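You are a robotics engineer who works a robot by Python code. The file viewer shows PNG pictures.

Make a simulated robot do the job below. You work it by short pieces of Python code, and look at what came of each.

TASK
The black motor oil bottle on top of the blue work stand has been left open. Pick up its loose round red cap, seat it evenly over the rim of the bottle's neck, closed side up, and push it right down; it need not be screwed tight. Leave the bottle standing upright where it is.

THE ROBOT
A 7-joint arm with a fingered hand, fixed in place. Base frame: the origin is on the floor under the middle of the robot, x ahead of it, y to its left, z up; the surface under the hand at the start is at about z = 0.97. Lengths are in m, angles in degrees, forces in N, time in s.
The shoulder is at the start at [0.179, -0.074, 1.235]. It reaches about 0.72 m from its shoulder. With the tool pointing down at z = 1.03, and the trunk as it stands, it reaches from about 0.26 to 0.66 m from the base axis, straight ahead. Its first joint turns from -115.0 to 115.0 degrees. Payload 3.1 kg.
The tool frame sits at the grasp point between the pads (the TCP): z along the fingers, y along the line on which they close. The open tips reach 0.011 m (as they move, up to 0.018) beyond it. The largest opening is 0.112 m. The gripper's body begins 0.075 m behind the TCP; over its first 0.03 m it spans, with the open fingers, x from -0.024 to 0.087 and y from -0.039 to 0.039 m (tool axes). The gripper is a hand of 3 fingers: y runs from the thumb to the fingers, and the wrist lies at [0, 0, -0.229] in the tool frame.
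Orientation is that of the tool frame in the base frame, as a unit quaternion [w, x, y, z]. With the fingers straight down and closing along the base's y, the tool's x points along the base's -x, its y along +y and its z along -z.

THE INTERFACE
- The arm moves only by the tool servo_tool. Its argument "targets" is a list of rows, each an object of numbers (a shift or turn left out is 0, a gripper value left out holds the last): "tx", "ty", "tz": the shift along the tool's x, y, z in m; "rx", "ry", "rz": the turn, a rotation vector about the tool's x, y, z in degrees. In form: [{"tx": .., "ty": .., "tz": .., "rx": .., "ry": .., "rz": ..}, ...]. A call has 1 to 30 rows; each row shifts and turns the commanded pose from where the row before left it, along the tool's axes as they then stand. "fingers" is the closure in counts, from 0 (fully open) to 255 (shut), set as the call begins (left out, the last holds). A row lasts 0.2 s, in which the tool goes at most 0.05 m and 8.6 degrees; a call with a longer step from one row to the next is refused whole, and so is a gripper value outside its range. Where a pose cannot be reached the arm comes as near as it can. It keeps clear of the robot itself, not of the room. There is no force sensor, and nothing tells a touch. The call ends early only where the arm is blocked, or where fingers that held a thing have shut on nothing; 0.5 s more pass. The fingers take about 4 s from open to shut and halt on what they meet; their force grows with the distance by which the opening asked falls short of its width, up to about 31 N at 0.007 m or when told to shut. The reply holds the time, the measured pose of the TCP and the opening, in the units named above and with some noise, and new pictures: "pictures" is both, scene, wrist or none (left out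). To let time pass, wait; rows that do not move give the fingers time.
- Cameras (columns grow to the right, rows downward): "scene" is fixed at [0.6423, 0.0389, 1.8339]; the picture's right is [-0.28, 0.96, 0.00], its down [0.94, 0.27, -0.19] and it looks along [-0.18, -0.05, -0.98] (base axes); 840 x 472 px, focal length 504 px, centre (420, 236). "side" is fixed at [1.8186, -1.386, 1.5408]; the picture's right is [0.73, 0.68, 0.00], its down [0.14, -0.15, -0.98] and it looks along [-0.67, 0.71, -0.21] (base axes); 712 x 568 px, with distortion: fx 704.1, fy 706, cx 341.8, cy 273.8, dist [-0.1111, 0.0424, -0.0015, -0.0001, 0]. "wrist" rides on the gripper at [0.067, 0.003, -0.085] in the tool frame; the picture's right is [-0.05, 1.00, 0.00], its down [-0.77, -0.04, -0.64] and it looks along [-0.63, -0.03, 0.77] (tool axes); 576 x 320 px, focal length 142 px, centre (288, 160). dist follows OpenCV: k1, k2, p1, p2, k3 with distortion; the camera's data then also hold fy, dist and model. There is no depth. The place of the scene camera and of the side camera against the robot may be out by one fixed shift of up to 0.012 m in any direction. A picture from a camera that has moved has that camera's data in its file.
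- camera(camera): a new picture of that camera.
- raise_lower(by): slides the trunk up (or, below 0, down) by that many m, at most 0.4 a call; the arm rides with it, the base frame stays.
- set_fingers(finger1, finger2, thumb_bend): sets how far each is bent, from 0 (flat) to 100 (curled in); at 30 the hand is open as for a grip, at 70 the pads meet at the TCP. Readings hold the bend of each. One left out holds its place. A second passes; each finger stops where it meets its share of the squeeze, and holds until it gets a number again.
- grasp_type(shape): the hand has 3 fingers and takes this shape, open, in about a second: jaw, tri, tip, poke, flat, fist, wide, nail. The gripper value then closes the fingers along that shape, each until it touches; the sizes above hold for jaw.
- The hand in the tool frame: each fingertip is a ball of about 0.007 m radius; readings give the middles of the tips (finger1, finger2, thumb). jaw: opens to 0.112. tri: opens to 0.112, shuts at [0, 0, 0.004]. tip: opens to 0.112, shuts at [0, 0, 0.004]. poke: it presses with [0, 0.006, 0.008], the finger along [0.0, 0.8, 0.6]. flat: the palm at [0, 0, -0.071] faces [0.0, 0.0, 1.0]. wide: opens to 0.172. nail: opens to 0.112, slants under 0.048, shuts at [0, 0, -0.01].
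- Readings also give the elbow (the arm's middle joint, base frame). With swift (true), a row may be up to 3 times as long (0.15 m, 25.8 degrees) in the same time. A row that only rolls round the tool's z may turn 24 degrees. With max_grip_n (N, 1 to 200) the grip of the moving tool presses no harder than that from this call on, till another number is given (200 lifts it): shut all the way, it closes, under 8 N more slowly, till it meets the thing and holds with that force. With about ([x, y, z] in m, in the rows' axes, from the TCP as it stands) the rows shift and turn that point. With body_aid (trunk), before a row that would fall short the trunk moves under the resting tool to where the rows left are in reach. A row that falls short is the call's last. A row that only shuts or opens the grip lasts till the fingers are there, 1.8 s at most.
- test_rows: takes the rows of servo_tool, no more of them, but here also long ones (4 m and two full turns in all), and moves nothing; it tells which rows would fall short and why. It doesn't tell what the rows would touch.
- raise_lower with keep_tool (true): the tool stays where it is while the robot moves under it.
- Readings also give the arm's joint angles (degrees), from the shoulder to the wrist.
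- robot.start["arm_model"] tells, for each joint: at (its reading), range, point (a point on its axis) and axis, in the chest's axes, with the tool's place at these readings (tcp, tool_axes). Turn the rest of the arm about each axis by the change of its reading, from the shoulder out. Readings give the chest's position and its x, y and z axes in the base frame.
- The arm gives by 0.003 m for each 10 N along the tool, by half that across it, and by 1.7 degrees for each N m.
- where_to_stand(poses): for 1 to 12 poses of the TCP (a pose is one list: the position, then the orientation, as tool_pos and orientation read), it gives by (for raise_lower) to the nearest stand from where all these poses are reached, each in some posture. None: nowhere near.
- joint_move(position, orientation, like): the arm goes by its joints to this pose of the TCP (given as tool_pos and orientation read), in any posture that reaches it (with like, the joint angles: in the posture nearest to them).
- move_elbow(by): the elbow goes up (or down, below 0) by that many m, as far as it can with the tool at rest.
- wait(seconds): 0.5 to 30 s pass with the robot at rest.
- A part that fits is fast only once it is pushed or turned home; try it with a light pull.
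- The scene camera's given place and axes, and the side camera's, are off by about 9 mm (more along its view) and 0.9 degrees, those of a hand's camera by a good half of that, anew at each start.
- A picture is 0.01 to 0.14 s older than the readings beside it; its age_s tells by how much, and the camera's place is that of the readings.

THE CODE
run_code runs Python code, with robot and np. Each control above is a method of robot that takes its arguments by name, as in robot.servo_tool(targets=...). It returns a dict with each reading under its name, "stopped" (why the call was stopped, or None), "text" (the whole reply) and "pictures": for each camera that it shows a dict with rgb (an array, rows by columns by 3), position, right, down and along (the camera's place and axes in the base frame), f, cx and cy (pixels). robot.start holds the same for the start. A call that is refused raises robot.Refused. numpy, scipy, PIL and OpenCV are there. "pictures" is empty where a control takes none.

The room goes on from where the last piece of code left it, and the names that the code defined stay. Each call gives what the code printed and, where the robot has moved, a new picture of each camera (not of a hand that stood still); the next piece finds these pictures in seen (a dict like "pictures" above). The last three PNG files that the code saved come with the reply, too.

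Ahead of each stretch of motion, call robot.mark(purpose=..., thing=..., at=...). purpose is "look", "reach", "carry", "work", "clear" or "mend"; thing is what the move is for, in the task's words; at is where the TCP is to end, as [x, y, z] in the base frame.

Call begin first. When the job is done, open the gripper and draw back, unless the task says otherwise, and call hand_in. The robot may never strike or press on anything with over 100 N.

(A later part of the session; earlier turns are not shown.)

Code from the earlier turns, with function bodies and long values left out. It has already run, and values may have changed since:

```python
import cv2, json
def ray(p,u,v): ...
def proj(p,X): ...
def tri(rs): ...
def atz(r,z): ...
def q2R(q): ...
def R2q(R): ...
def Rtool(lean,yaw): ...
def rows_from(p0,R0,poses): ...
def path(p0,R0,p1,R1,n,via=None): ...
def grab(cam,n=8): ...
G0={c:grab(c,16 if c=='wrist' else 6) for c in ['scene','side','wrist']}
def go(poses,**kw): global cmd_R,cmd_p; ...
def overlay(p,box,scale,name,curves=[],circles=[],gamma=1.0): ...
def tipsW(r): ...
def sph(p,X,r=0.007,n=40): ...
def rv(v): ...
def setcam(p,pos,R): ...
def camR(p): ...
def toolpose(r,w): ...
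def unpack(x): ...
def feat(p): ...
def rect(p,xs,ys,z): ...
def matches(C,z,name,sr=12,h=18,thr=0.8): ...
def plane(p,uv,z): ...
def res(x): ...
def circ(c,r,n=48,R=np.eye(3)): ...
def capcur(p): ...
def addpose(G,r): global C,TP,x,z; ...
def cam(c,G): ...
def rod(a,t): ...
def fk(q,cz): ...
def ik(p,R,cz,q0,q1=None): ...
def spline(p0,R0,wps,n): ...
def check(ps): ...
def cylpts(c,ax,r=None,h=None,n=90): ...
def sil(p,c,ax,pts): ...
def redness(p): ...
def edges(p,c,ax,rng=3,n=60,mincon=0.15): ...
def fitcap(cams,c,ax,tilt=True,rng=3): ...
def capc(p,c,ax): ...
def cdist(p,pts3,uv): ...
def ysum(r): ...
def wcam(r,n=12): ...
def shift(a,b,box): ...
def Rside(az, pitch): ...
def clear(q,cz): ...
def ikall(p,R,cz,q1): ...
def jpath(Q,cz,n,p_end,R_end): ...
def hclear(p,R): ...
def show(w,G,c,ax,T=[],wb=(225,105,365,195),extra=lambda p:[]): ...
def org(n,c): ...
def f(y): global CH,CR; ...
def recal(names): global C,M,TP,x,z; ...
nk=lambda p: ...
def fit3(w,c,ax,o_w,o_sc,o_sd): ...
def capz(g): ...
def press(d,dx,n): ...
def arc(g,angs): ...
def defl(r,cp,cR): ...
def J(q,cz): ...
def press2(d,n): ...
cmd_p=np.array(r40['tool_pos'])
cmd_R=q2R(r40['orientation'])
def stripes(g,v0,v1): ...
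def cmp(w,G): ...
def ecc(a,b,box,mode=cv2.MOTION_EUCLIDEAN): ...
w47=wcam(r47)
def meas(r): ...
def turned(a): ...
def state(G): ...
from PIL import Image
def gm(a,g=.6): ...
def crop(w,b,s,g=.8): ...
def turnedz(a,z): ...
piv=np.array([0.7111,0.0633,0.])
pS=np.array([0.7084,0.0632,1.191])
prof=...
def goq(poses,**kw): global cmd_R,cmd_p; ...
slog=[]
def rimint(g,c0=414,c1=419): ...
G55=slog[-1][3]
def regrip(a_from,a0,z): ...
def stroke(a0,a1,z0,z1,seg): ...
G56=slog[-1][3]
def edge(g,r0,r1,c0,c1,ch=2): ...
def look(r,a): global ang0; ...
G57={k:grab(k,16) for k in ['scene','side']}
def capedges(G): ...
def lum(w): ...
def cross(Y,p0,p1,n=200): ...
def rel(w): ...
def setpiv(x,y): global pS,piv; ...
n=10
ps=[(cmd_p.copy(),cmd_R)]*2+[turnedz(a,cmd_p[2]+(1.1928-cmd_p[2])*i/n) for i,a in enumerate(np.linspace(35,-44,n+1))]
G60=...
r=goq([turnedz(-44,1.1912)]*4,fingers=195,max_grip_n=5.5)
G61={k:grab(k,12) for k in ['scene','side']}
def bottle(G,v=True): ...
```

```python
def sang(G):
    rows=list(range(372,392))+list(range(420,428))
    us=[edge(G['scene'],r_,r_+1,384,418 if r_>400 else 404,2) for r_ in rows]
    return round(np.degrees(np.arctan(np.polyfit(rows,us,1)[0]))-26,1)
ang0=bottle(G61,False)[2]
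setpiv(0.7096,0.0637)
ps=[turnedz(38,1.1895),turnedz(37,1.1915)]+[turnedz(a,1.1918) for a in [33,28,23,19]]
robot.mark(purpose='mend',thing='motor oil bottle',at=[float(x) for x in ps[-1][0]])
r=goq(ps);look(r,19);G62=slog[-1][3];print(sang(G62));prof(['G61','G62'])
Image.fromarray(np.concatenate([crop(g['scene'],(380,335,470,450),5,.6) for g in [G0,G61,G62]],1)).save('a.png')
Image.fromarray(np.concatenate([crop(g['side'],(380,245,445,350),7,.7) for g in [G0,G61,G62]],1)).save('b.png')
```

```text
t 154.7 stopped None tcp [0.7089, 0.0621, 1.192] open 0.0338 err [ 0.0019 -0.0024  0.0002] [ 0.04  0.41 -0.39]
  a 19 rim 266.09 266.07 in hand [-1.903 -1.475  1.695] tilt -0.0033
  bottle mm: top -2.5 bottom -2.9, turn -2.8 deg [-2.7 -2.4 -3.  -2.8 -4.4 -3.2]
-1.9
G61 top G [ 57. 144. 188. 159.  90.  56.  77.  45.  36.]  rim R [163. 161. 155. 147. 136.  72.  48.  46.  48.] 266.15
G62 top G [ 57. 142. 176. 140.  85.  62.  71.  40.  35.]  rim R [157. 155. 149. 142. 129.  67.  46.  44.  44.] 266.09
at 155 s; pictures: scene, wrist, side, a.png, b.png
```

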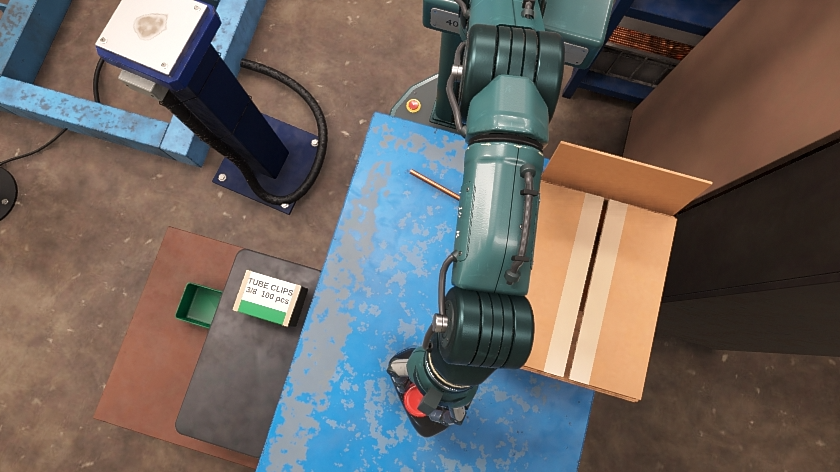

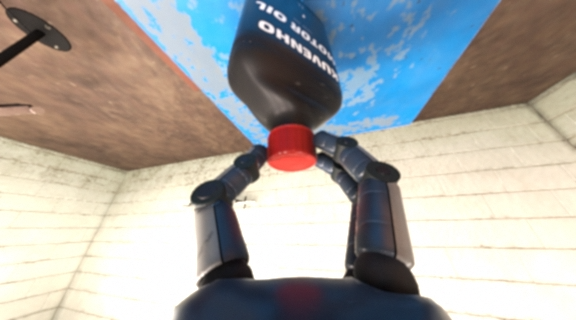

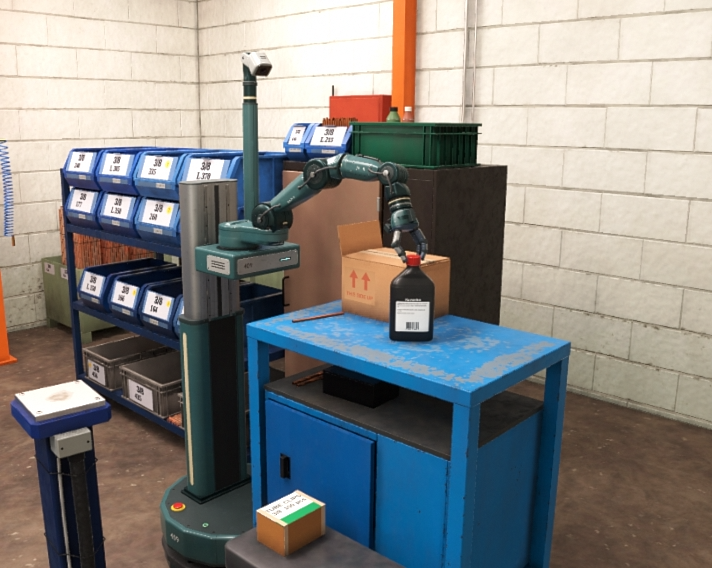

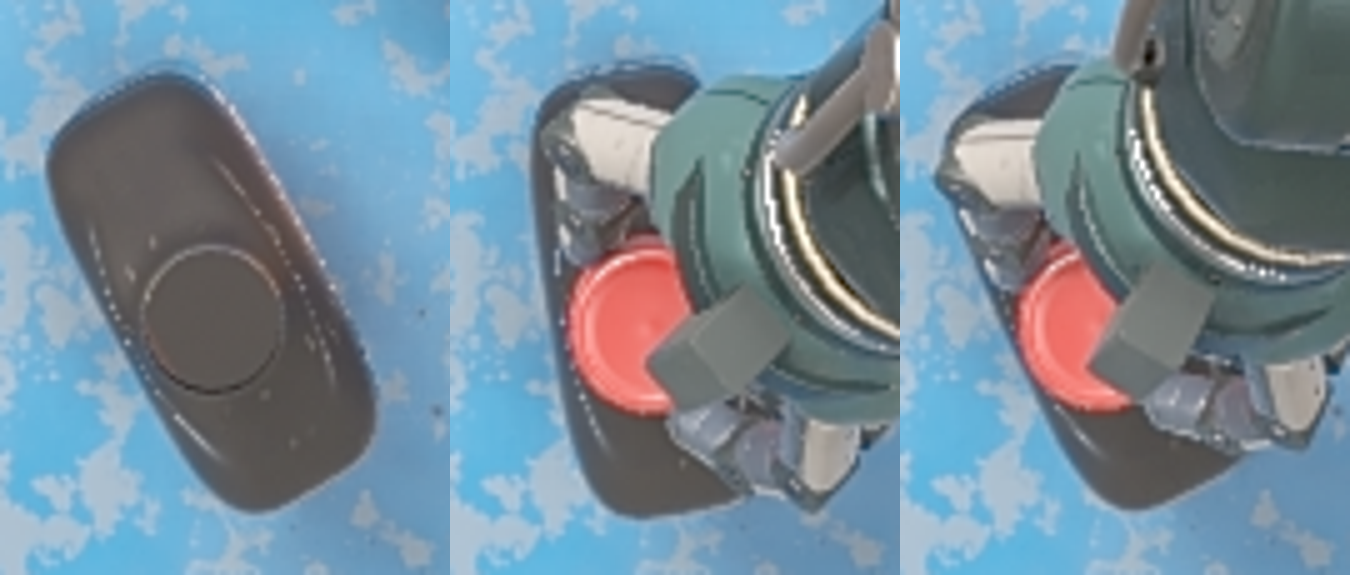

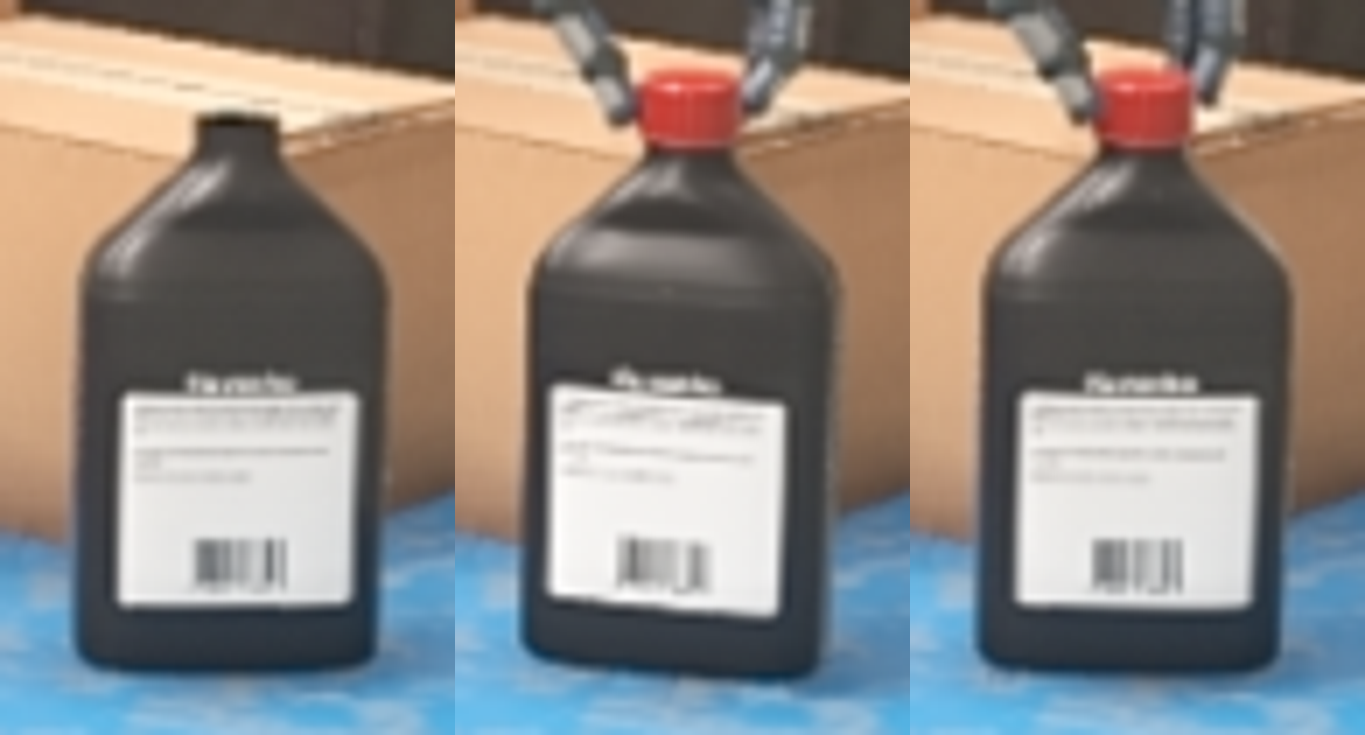

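```python
gw=grab('wrist',12);print(gw['position'],gw['possd'],slog[-1][2]['position'])
r_=slog[-1][1];print(tipsW(r_).round(4),r_['chest position'],r_['chest axes'])
for l in slog[-9:]:
    r_=l[1];T=tipsW(r_);A=2*(T[1:,:2]-T[0,:2]);b_=(T[1:,:2]**2).sum(1)-(T[0,:2]**2).sum();c_=np.linalg.solve(A,b_)
    print(l[0],c_.round(4),r_['chest position'],r_['chest axes'][2],r_['joint angles'],r_['elbow'])
for nm,b in [('label top',(400,297,428,308)),('barcode',(402,320,424,335)),('bottom',(392,335,432,346))]:
    print(nm,shift(G0['side'],G62['side'],b))
print('far end',shift(G0['scene'],G62['scene'],(414,428,440,442)),'near end',shift(G0['scene'],G62['scene'],(392,345,412,357)))
```

```text
[0.6172 0.0882 1.2417] [0. 0. 0.] [0.6169 0.0849 1.2415]
[[0.7073 0.085  1.1833]
 [0.7249 0.0824 1.1927]
 [0.7039 0.0379 1.1898]] [0.0048, 0.003, 1.2537] [[1.0, 0.0, -0.0033], [0.0, 1.0, -0.0016], [0.0033, 0.0016, 1.0]]
-44 [0.7097 0.0609] [0.0037, 0.0004, 1.2517] [0.0029, 0.0011, 1.0] [4.1, -3.6, 59.7, 23.7, 19.0, 80.1, -140.1] [0.4204, -0.0118, 1.3419]
-44 [0.7129 0.0666] [0.0032, 0.0005, 1.2517] [0.0025, 0.0012, 1.0] [3.7, -3.2, 60.5, 22.6, 19.0, 80.4, -139.8] [0.4196, -0.0114, 1.3414]
-30.3 [0.713  0.0645] [0.0025, 0.0014, 1.2527] [0.0015, 0.0014, 1.0] [6.3, -8.9, 48.9, 45.7, 14.8, 64.4, -127.0] [0.3979, -0.0087, 1.3813]
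-16.7 [0.7132 0.064 ] [0.001, 0.0017, 1.2523] [0.001, 0.0016, 1.0] [3.7, -8.3, 44.4, 54.1, 8.5, 57.4, -110.5] [0.3866, 0.0051, 1.3964]
-3.0 [0.7121 0.0631] [0.0011, 0.002, 1.2523] [0.0011, 0.0018, 1.0] [-0.5, -6.0, 42.5, 57.6, 0.8, 54.6, -92.1] [0.3838, 0.0221, 1.4037]
10.7 [0.7131 0.0633] [0.001, 0.0021, 1.2523] [0.0011, 0.0019, 1.0] [-5.1, -3.0, 43.5, 55.8, -7.0, 56.3, -74.1] [0.3861, 0.0384, 1.3998]
24.3 [0.7129 0.0639] [0.0019, 0.0029, 1.2517] [0.0018, 0.0021, 1.0] [-9.5, -0.2, 46.8, 49.6, -13.5, 62.2, -57.2] [0.3885, 0.0585, 1.3901]
38.0 [0.7141 0.0628] [0.0023, 0.0027, 1.2517] [0.0021, 0.0019, 1.0] [-12.5, 1.3, 55.5, 33.1, -17.9, 73.9, -44.0] [0.4086, 0.0702, 1.3583]
19 [0.7127 0.0609] [0.0048, 0.003, 1.2537] [0.0033, 0.0016, 1.0] [-8.1, -1.1, 45.0, 51.8, -11.5, 61.0, -63.1] [0.386, 0.0489, 1.394]
label top [-1.71  0.05  0.97]
barcode [-1.87  0.2   0.98]
bottom [-0.21  0.14  0.99]
far end [-3.37 -0.51  0.81] near end [-1.56 -0.79  0.91]
at 155 s; pictures: none, as the robot has not moved
```

```python
setpiv(0.7122,0.0606)
robot.mark(purpose='work',thing='red cap',at=[float(x) for x in turnedz(19,1.1825)[0]])
p1,R1=turnedz(19,1.1855)
r=goq([((cmd_p+p1)/2,R1),(p1,R1)])
ok=look(r,19);print(sang(slog[-1][3]),tipsW(r)[:,2].round(4))
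if ok:
    setpiv(0.7130,0.0607);p2,R2=turnedz(19,1.1825)
    r=goq([(p1,R1),(p1,R1),((p1+p2)/2,R1),(p2,R2)],fingers=200,max_grip_n=10)
    ok=look(r,19);print(sang(slog[-1][3]),tipsW(r)[:,2].round(4),r['fingertips'])
G63=slog[-1][3]
for l in slog[-2:]: print('far end',shift(G62['scene'],l[3]['scene'],(412,428,438,442)),'near end',shift(G62['scene'],l[3]['scene'],(392,345,410,356)),'cap',shift(G62['scene'],l[3]['scene'],(401,398,414,418)))
Image.fromarray(np.concatenate([crop(l[2],(240,90,345,185),4,.7) for l in slog[-3:]],1)).save('a.png')
Image.fromarray(np.concatenate([crop(g['side'],(380,245,445,350),7,.7) for g in [G62,G63]],1)).save('b.png')
```

```text
t 155.4 stopped None tcp [0.7085, 0.0618, 1.189] open 0.0338 err [-0.0011  0.0004  0.0035] [ 0.16 -0.07 -0.12]
  a 19 rim 266.20 266.19 in hand [-1.643  0.495 -1.243] tilt -0.0015
  bottle mm: top -2.7 bottom -2.9, turn -2.9 deg [-2.9 -2.5 -3.1 -2.8 -4.5 -3.3]
-4.3 [1.1807 1.1899 1.1867]
t 156.5 stopped None tcp [0.709, 0.0611, 1.1876] open 0.0335 err [-0.0014 -0.0004  0.0051] [ 0.07 -0.06 -0.25]
  a 19 rim 266.24 266.27 in hand [-1.397  1.36  -1.253] tilt -0.0002
  bottle mm: top -2.6 bottom -2.9, turn -2.8 deg [-2.8 -2.4 -3.  -2.8 -4.4 -3.3]
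-4.4 [1.1793 1.1885 1.1852] [[0.01, 0.0214, 0.0043], [-0.01, 0.0236, 0.0034], [0.0002, -0.0237, 0.0028]]
far end [-0.24  0.05  0.98] near end [-0.42 -0.14  0.93] cap [-0.8  -0.27  0.99]
far end [-0.23  0.05  0.98] near end [-0.55  0.23  0.92] cap [-0.89 -0.14  0.99]
at 157 s; pictures: scene, wrist, side, a.png, b.png
```

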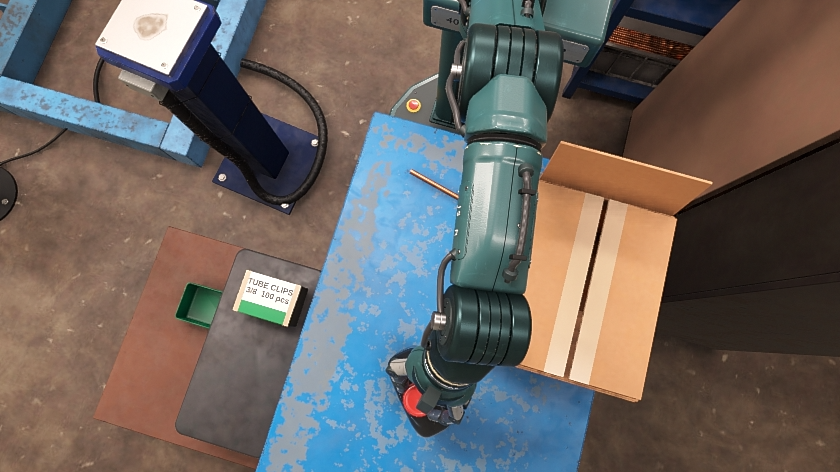

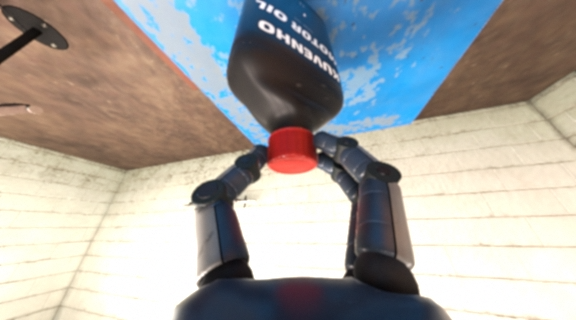

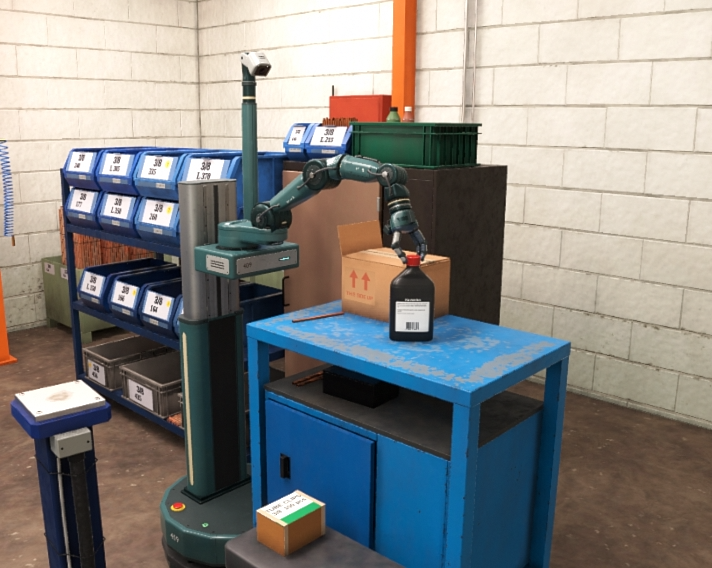

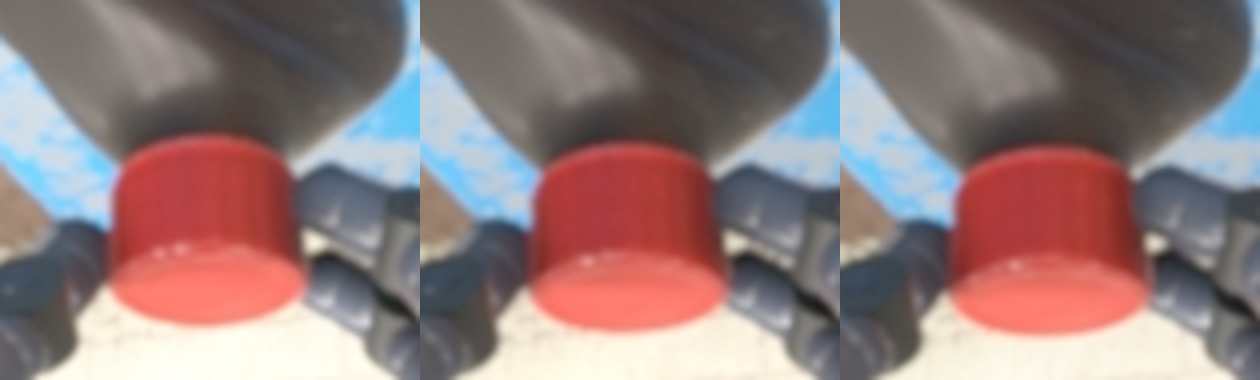

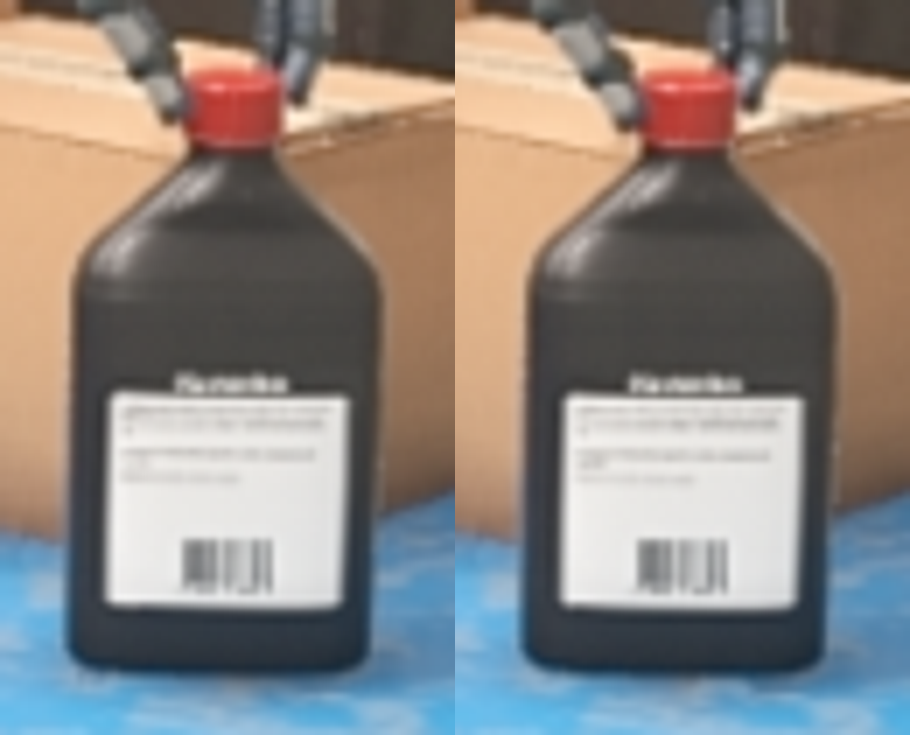

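```python
setpiv(0.7130,0.0613)
ps=[turnedz(a,1.1812) for a in [20,24,28,31]]
robot.mark(purpose='work',thing='red cap',at=[float(x) for x in ps[-1][0]])
r=goq(ps);look(r,31);G64=slog[-1][3];print(sang(G64),tipsW(r)[:,2].round(4),r['fingertips']);prof(['G63','G64'])
print('far end',shift(G62['scene'],G64['scene'],(412,428,438,442)),'near end',shift(G62['scene'],G64['scene'],(392,345,410,356)),'cap',shift(G62['scene'],G64['scene'],(401,398,414,418)))
Image.fromarray(np.concatenate([crop(l[2],(240,90,345,185),6,.7) for l in slog[-2:]],1)).save('a.png')
Image.fromarray(np.concatenate([crop(g['scene'],(380,335,470,450),5,.6) for g in [G0,G63,G64]],1)).save('b.png')
```

```text
t 157.9 stopped None tcp [0.7115, 0.0606, 1.187] open 0.0333 err [ 0.0009 -0.002   0.0058] [ 0.37 -0.3   0.38]
  a 31 rim 266.26 266.26 in hand [-1.662  2.416  0.416] tilt -0.001
  bottle mm: top -2.4 bottom -2.6, turn -7.8 deg [-2.6 -2.2 -2.9 -2.3 -6.2 -4.8]
-11.3 [1.1797 1.1881 1.1845] [[0.0105, 0.0208, 0.0031], [-0.01, 0.0236, 0.0034], [0.0002, -0.0237, 0.0028]]
G63 top G [ 60. 146. 175. 146.  88.  62.  80.  43.  34.]  rim R [155. 153. 149. 144. 140.  74.  47.  43.  44.] 266.24
G64 top G [ 56. 144. 190. 173. 103.  64.  83.  48.  37.]  rim R [164. 161. 156. 150. 146.  77.  48.  46.  47.] 266.26
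far end [-4.44  2.04  0.76] near end [ 0.35 -0.23  0.84] cap [-1.79  0.84  0.97]
at 158 s; pictures: scene, wrist, side, a.png, b.png
```

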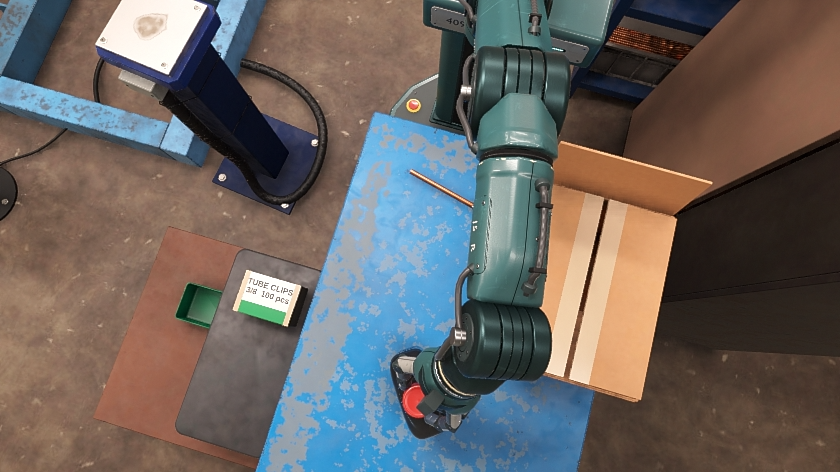

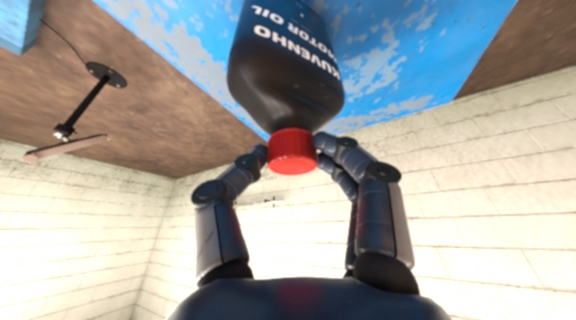

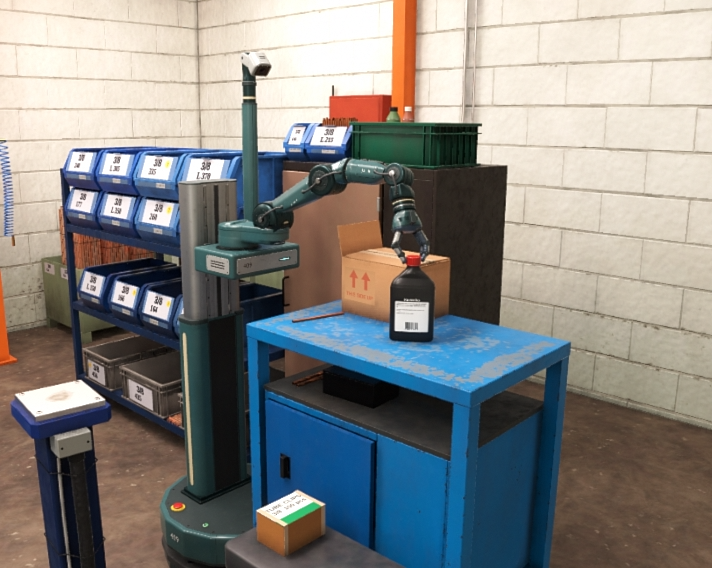

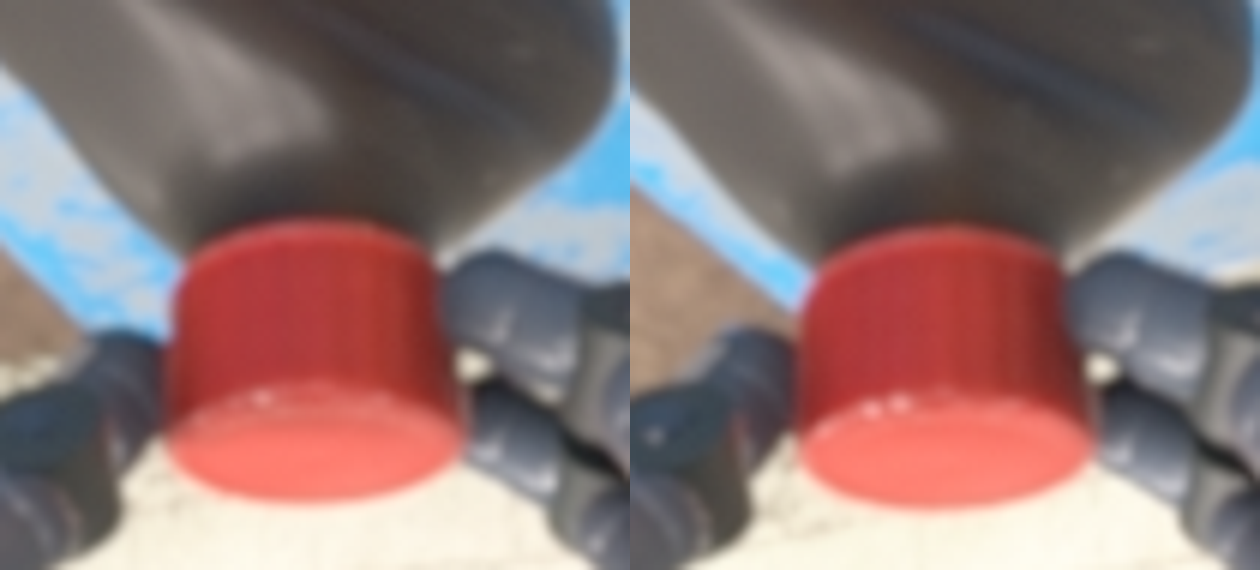

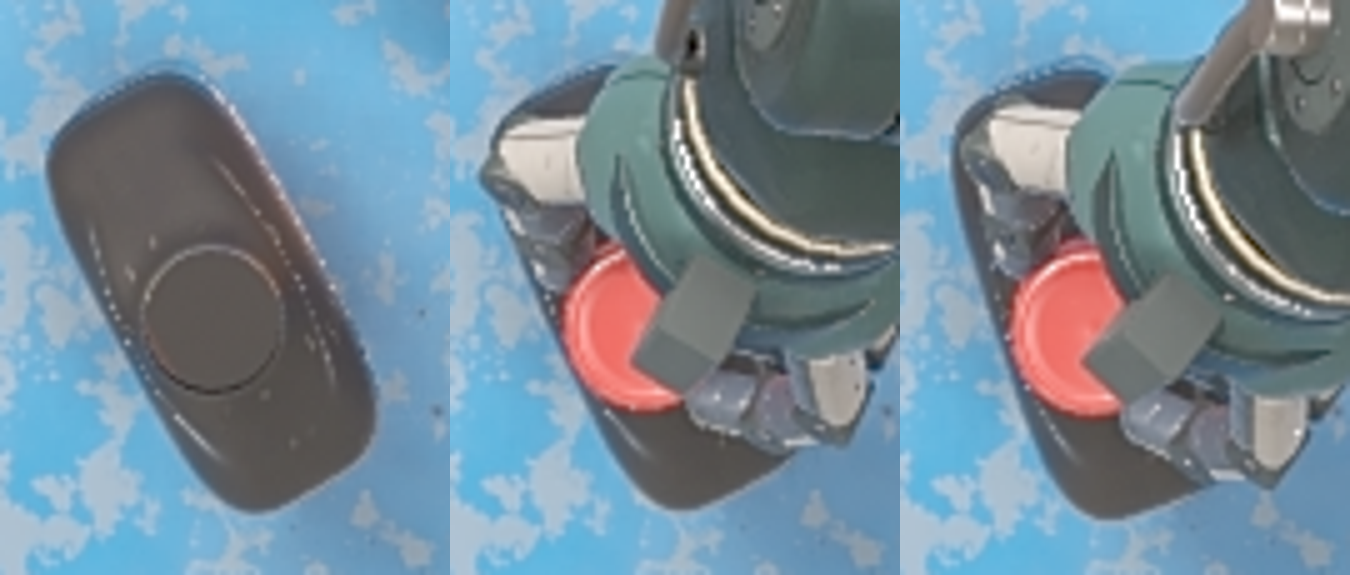

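```python
setpiv(0.7100,0.0640)
pa,Ra=turnedz(31,1.1885)
ps=[((cmd_p+pa)/2,Ra),(pa,Ra)]+[turnedz(a,1.1893) for a in [28,23,18]]
robot.mark(purpose='mend',thing='motor oil bottle',at=[float(x) for x in ps[-1][0]])
r=goq(ps);look(r,18);G65=slog[-1][3];print(sang(G65));prof(['G64','G65'])
print('far end',shift(G0['scene'],G65['scene'],(414,428,440,442)),'near end',shift(G0['scene'],G65['scene'],(392,345,412,357)),'cap',shift(G62['scene'],G65['scene'],(401,398,414,418)))
for nm,b in [('label top',(400,297,428,308)),('barcode',(402,320,424,335)),('bottom',(392,335,432,346))]:
    print(nm,shift(G0['side'],G65['side'],b))
Image.fromarray(np.concatenate([crop(g['scene'],(380,335,470,450),5,.6) for g in [G0,G64,G65]],1)).save('a.png')
Image.fromarray(np.concatenate([crop(g['side'],(380,245,445,350),7,.7) for g in [G0,G64,G65]],1)).save('b.png')
```

```text
t 159.7 stopped None tcp [0.7086, 0.0635, 1.1902] open 0.0327 err [ 0.0012 -0.0012  0.0009] [ 0.18  0.07 -0.06]
  a 18 rim 265.95 265.98 in hand [-0.804 -0.172  0.442] tilt -0.0026
  bottle mm: top -1.9 bottom -1.7, turn -0.6 deg [-2.1 -1.7 -1.5 -1.9 -2.4 -1.6]
-1.4
G64 top G [ 56. 144. 190. 173. 103.  64.  83.  48.  37.]  rim R [164. 161. 156. 150. 146.  77.  48.  46.  47.] 266.26
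G65 top G [ 61. 146. 172. 128.  76.  59.  66.  38.  35.]  rim R [158. 155. 148. 139. 123.  64.  46.  45.  45.] 265.95
far end [-1.48 -0.54  0.91] near end [-0.7  -0.63  0.9 ] cap [ 1.28 -0.4   0.98]
label top [-0.92  0.    1.  ]
barcode [-0.94  0.01  1.  ]
bottom [-0.17  0.02  1.  ]
at 160 s; pictures: scene, wrist, side, a.png, b.png
```

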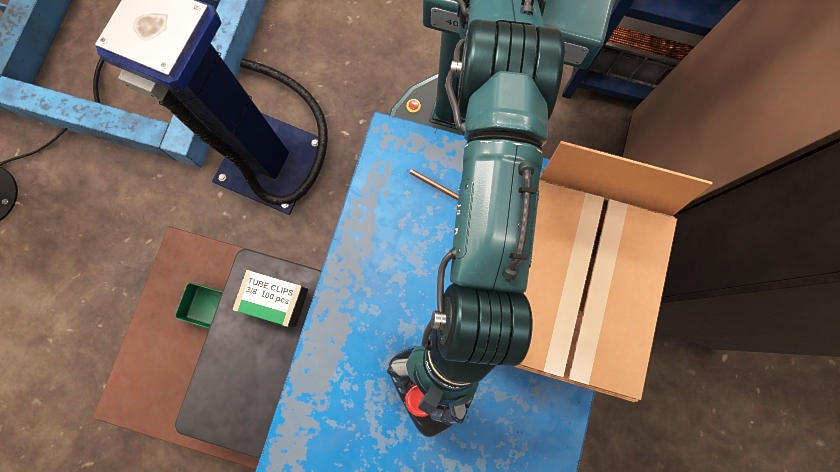

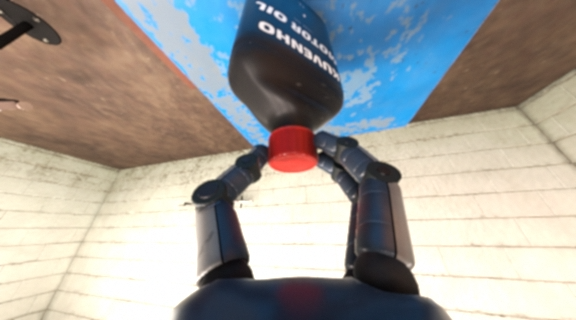

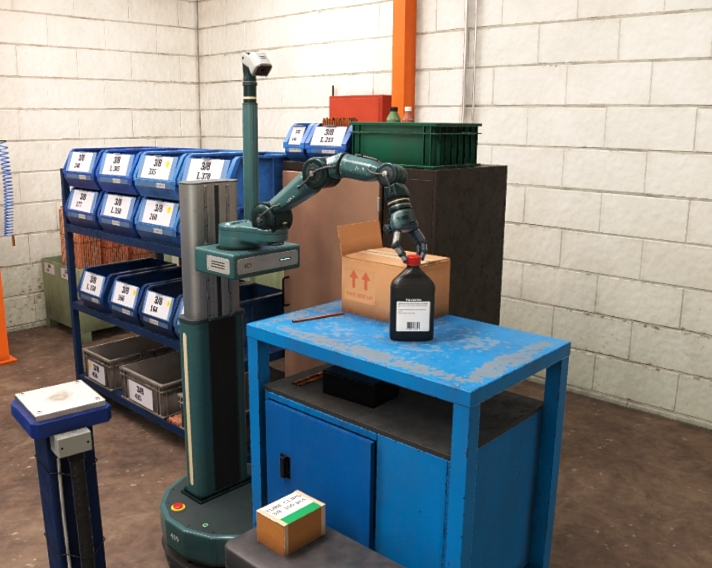

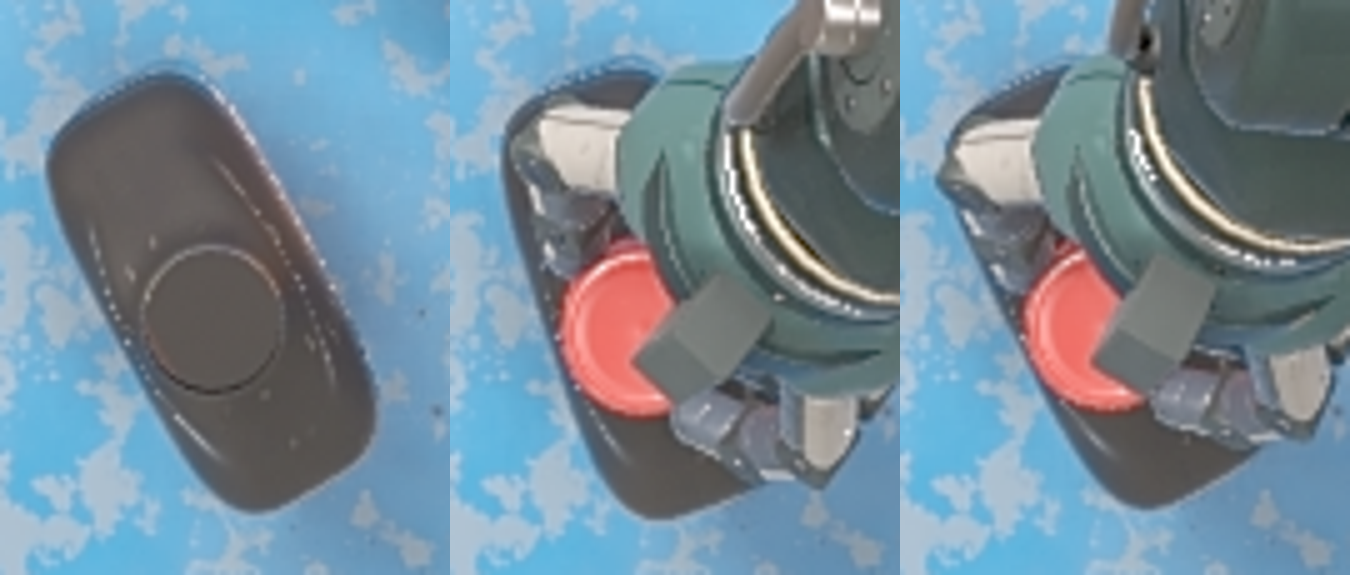

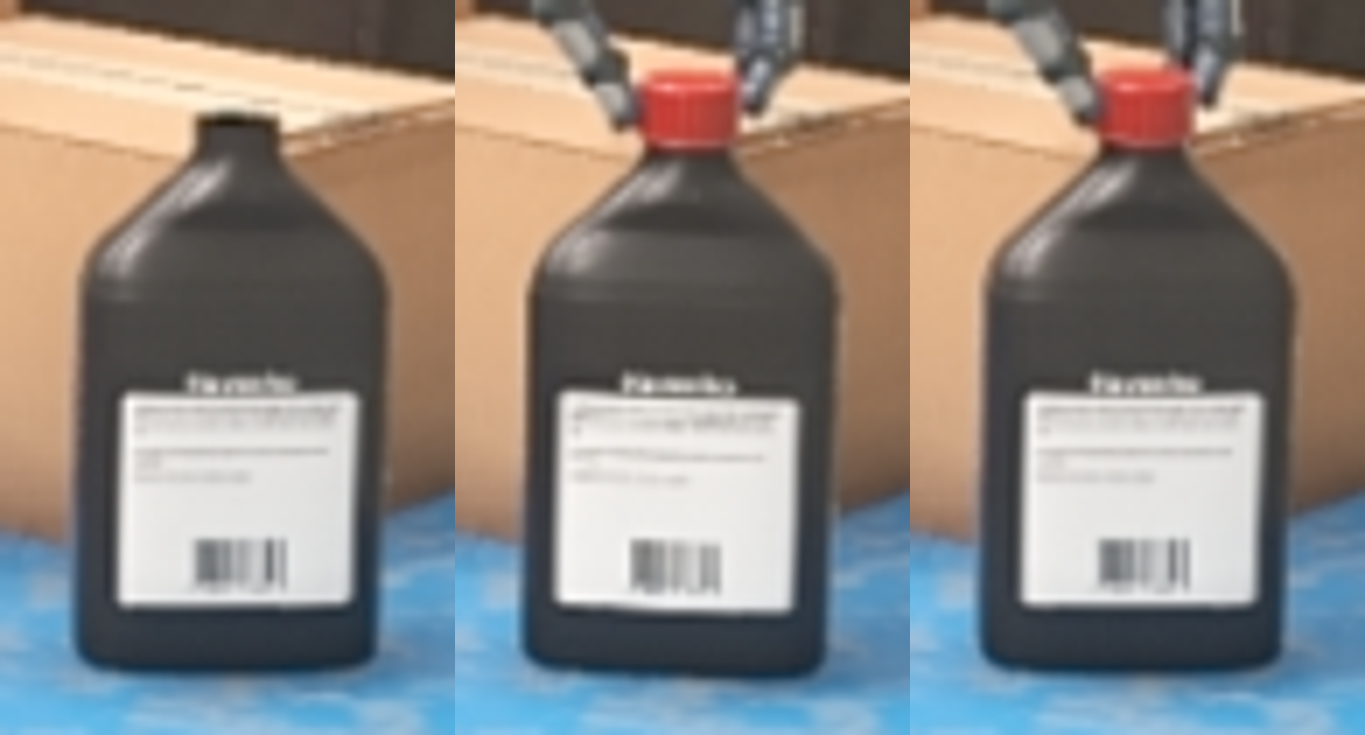

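```python
setpiv(0.7105,0.0615)
n=7
ps=[(cmd_p.copy(),cmd_R)]*3+[turnedz(a,cmd_p[2]+(1.1905-cmd_p[2])*i/n) for i,a in enumerate(np.linspace(14,-40,n+1))]
if check(ps):
    robot.mark(purpose='reach',thing='red cap',at=[float(x) for x in ps[-1][0]])
    r=goq(ps,fingers=152,max_grip_n=200)
    ok=look(r,-40);G66=slog[-1][3];e=ecc(w47,slog[-1][2],(264,120,326,182))
    if ok and abs(e[0]+.5)<2 and abs(e[1])<2.5:
        r=goq([turnedz(-40,1.1905)]*4,fingers=197,max_grip_n=7)
        if look(r,-40) and 0.032<r['opening']<0.0362:
            setpiv(0.7120,0.0626)
            stroke(-40,25,1.1864,1.1850,5)
G67=slog[-1][3];prof(['G65','G67'])
Image.fromarray(np.concatenate([crop(g['scene'],(380,335,470,450),5,.6) for g in [G0,G66,G67]],1)).save('a.png')
Image.fromarray(np.concatenate([crop(g['side'],(380,245,445,350),7,.7) for g in [G0,G66,G67]],1)).save('b.png')
Image.fromarray(np.concatenate([crop(l[2],(240,40,345,185),4,.7) for l in slog[-3:]],1)).save('c.png')
```

```text
max step 0.0027 7.71
every row is in reach
fingertips at the last pose, as now bent (base frame): [[0.689, 0.069, 1.182], [0.702, 0.083, 1.189], [0.728, 0.042, 1.187]]
t 164.1 stopped None tcp [0.7102, 0.0586, 1.1884] open 0.0447 err [ 0.0017 -0.0011 -0.0021] [ 0.27  0.36 -0.28]
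  a -40 rim 256.80 263.66 in hand [ 1.786  0.838 -0.538] tilt -0.0023
  bottle mm: top -2.0 bottom -1.7, turn -0.6 deg [-2.3 -1.8 -1.5 -1.9 -2.4 -1.7]
G65 top G [ 61. 146. 172. 128.  76.  59.  66.  38.  35.]  rim R [158. 155. 148. 139. 123.  64.  46.  45.  45.] 265.95
G67 top G [ 68.  88. 111. 100.  80.  61.  40.  53. 101.]  rim R [107.  97.  67.  54.  52.  36.  37.  40.  41.] 256.80
at 164 s; pictures: scene, wrist, side, a.png, b.png, c.png
```

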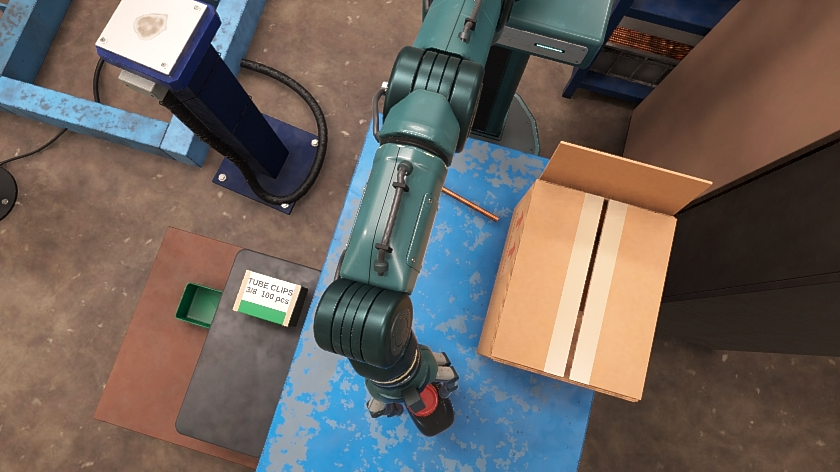

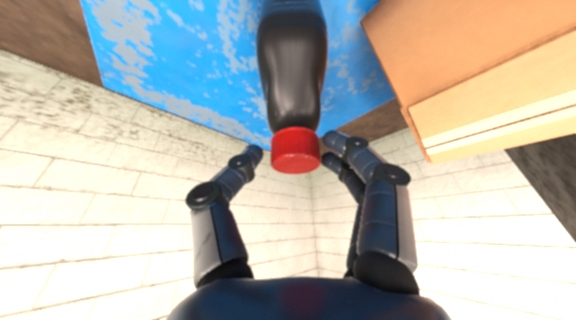

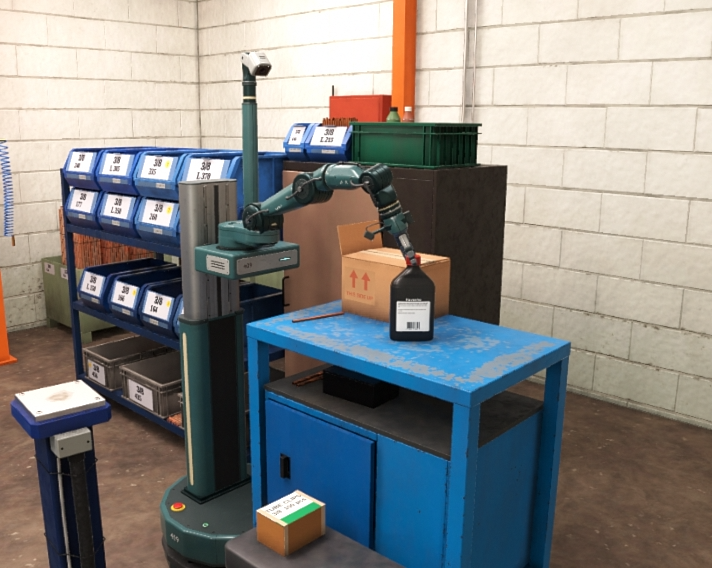

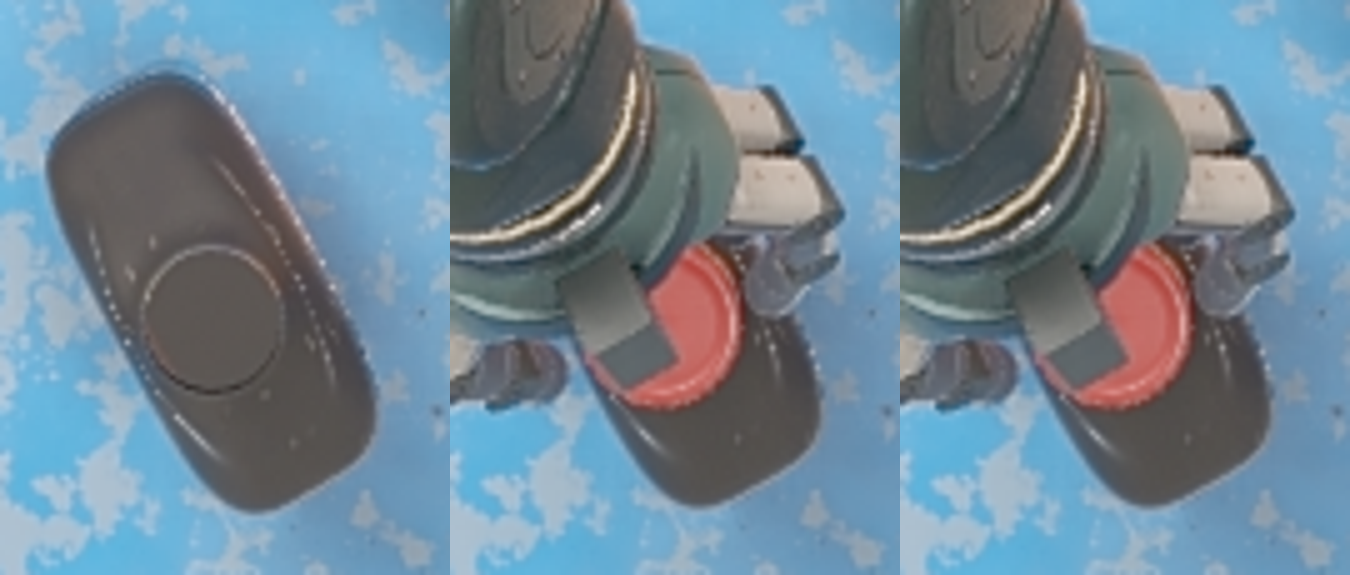

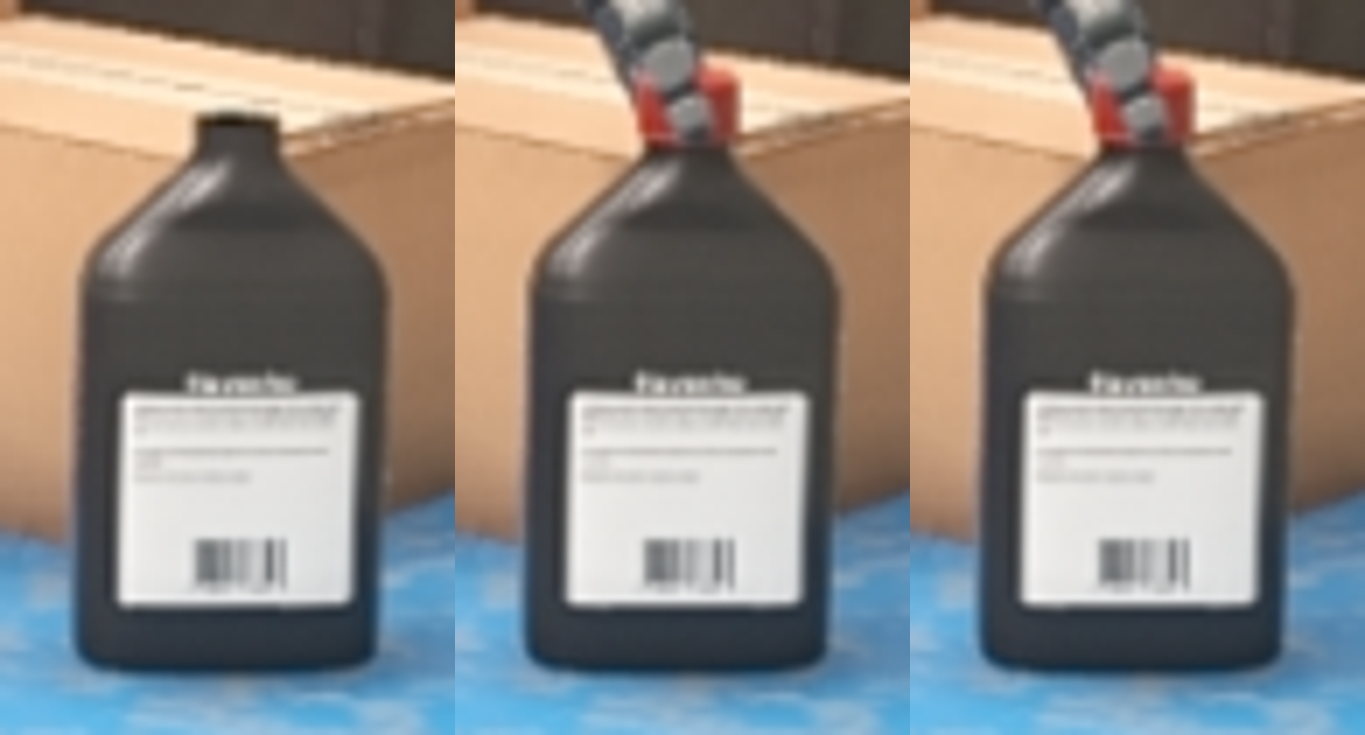

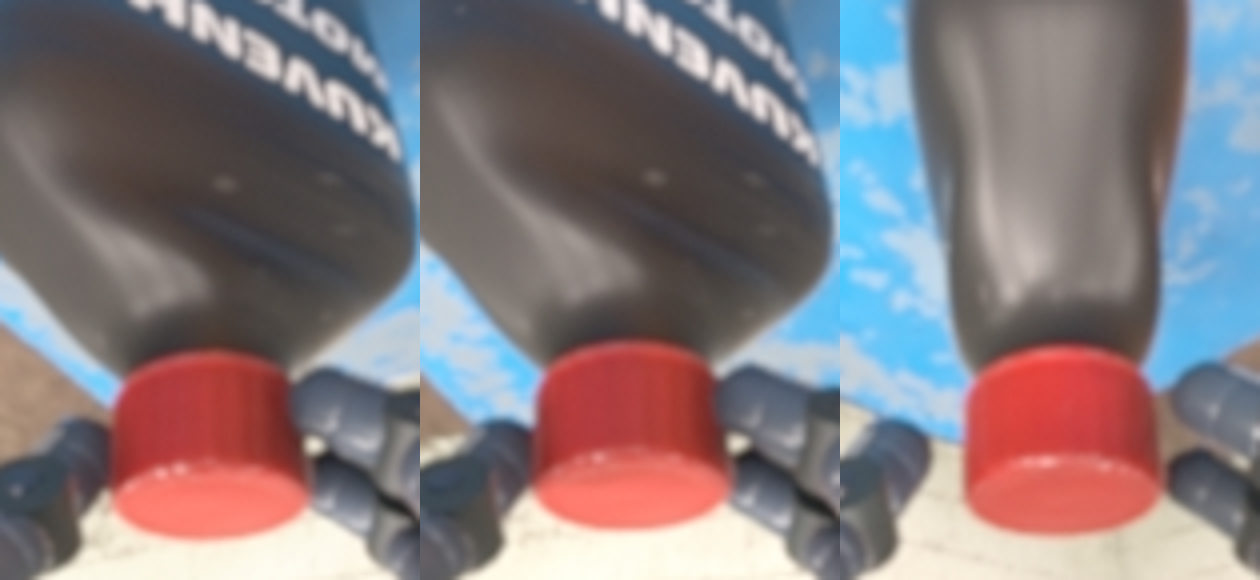

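```python
setpiv(0.7098,0.0625)
robot.mark(purpose='reach',thing='red cap',at=[float(x) for x in turnedz(-40,1.191)[0]])
r=goq([turnedz(-40,1.191)]*4,fingers=197,max_grip_n=7)
if look(r,-40) and 0.032<r['opening']<0.0362:
    setpiv(0.7114,0.0630)
    stroke(-40,25,1.1864,1.1850,5)
G67=slog[-1][3];prof(['G65','G67'])
Image.fromarray(np.concatenate([crop(g['scene'],(380,335,470,450),5,.6) for g in [G0,G66,G67]],1)).save('a.png')
Image.fromarray(np.concatenate([crop(g['side'],(380,245,445,350),7,.7) for g in [G0,G66,G67]],1)).save('b.png')
Image.fromarray(np.concatenate([crop(l[2],(240,40,345,185),4,.7) for l in slog[-3:]],1)).save('c.png')
```

```text
t 165.3 stopped None tcp [0.7091, 0.0593, 1.1883] open 0.034 err [ 0.0013 -0.0014 -0.0027] [ 0.27  0.36 -0.28]
  a -40 rim 256.45 266.09 in hand [-0.352  0.5   -1.071] tilt -0.0023
  bottle mm: top -2.0 bottom -1.7, turn -0.6 deg [-2.3 -1.8 -1.5 -1.9 -2.4 -1.7]
t 166.5 stopped None tcp [0.7101, 0.0605, 1.1878] open 0.0335 err [ 0.0011 -0.0012  0.0017] [ 0.7  -0.18  0.48]
  a -27.0 rim 257.47 266.04 in hand [-0.495  2.555 -2.06 ] tilt -0.0015
  bottle mm: top -0.3 bottom -0.3, turn -6.7 deg [-0.1 -0.5 -0.4 -0.2 -3.4 -2.4]
HALT
G65 top G [ 61. 146. 172. 128.  76.  59.  66.  38.  35.]  rim R [158. 155. 148. 139. 123.  64.  46.  45.  45.] 265.95
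G67 top G [46. 65. 69. 65. 57. 53. 49. 45. 61.]  rim R [104.  93.  78.  72.  71.  46.  41.  46.  49.] 257.47
at 166 s; pictures: scene, wrist, side, a.png, b.png, c.png
```

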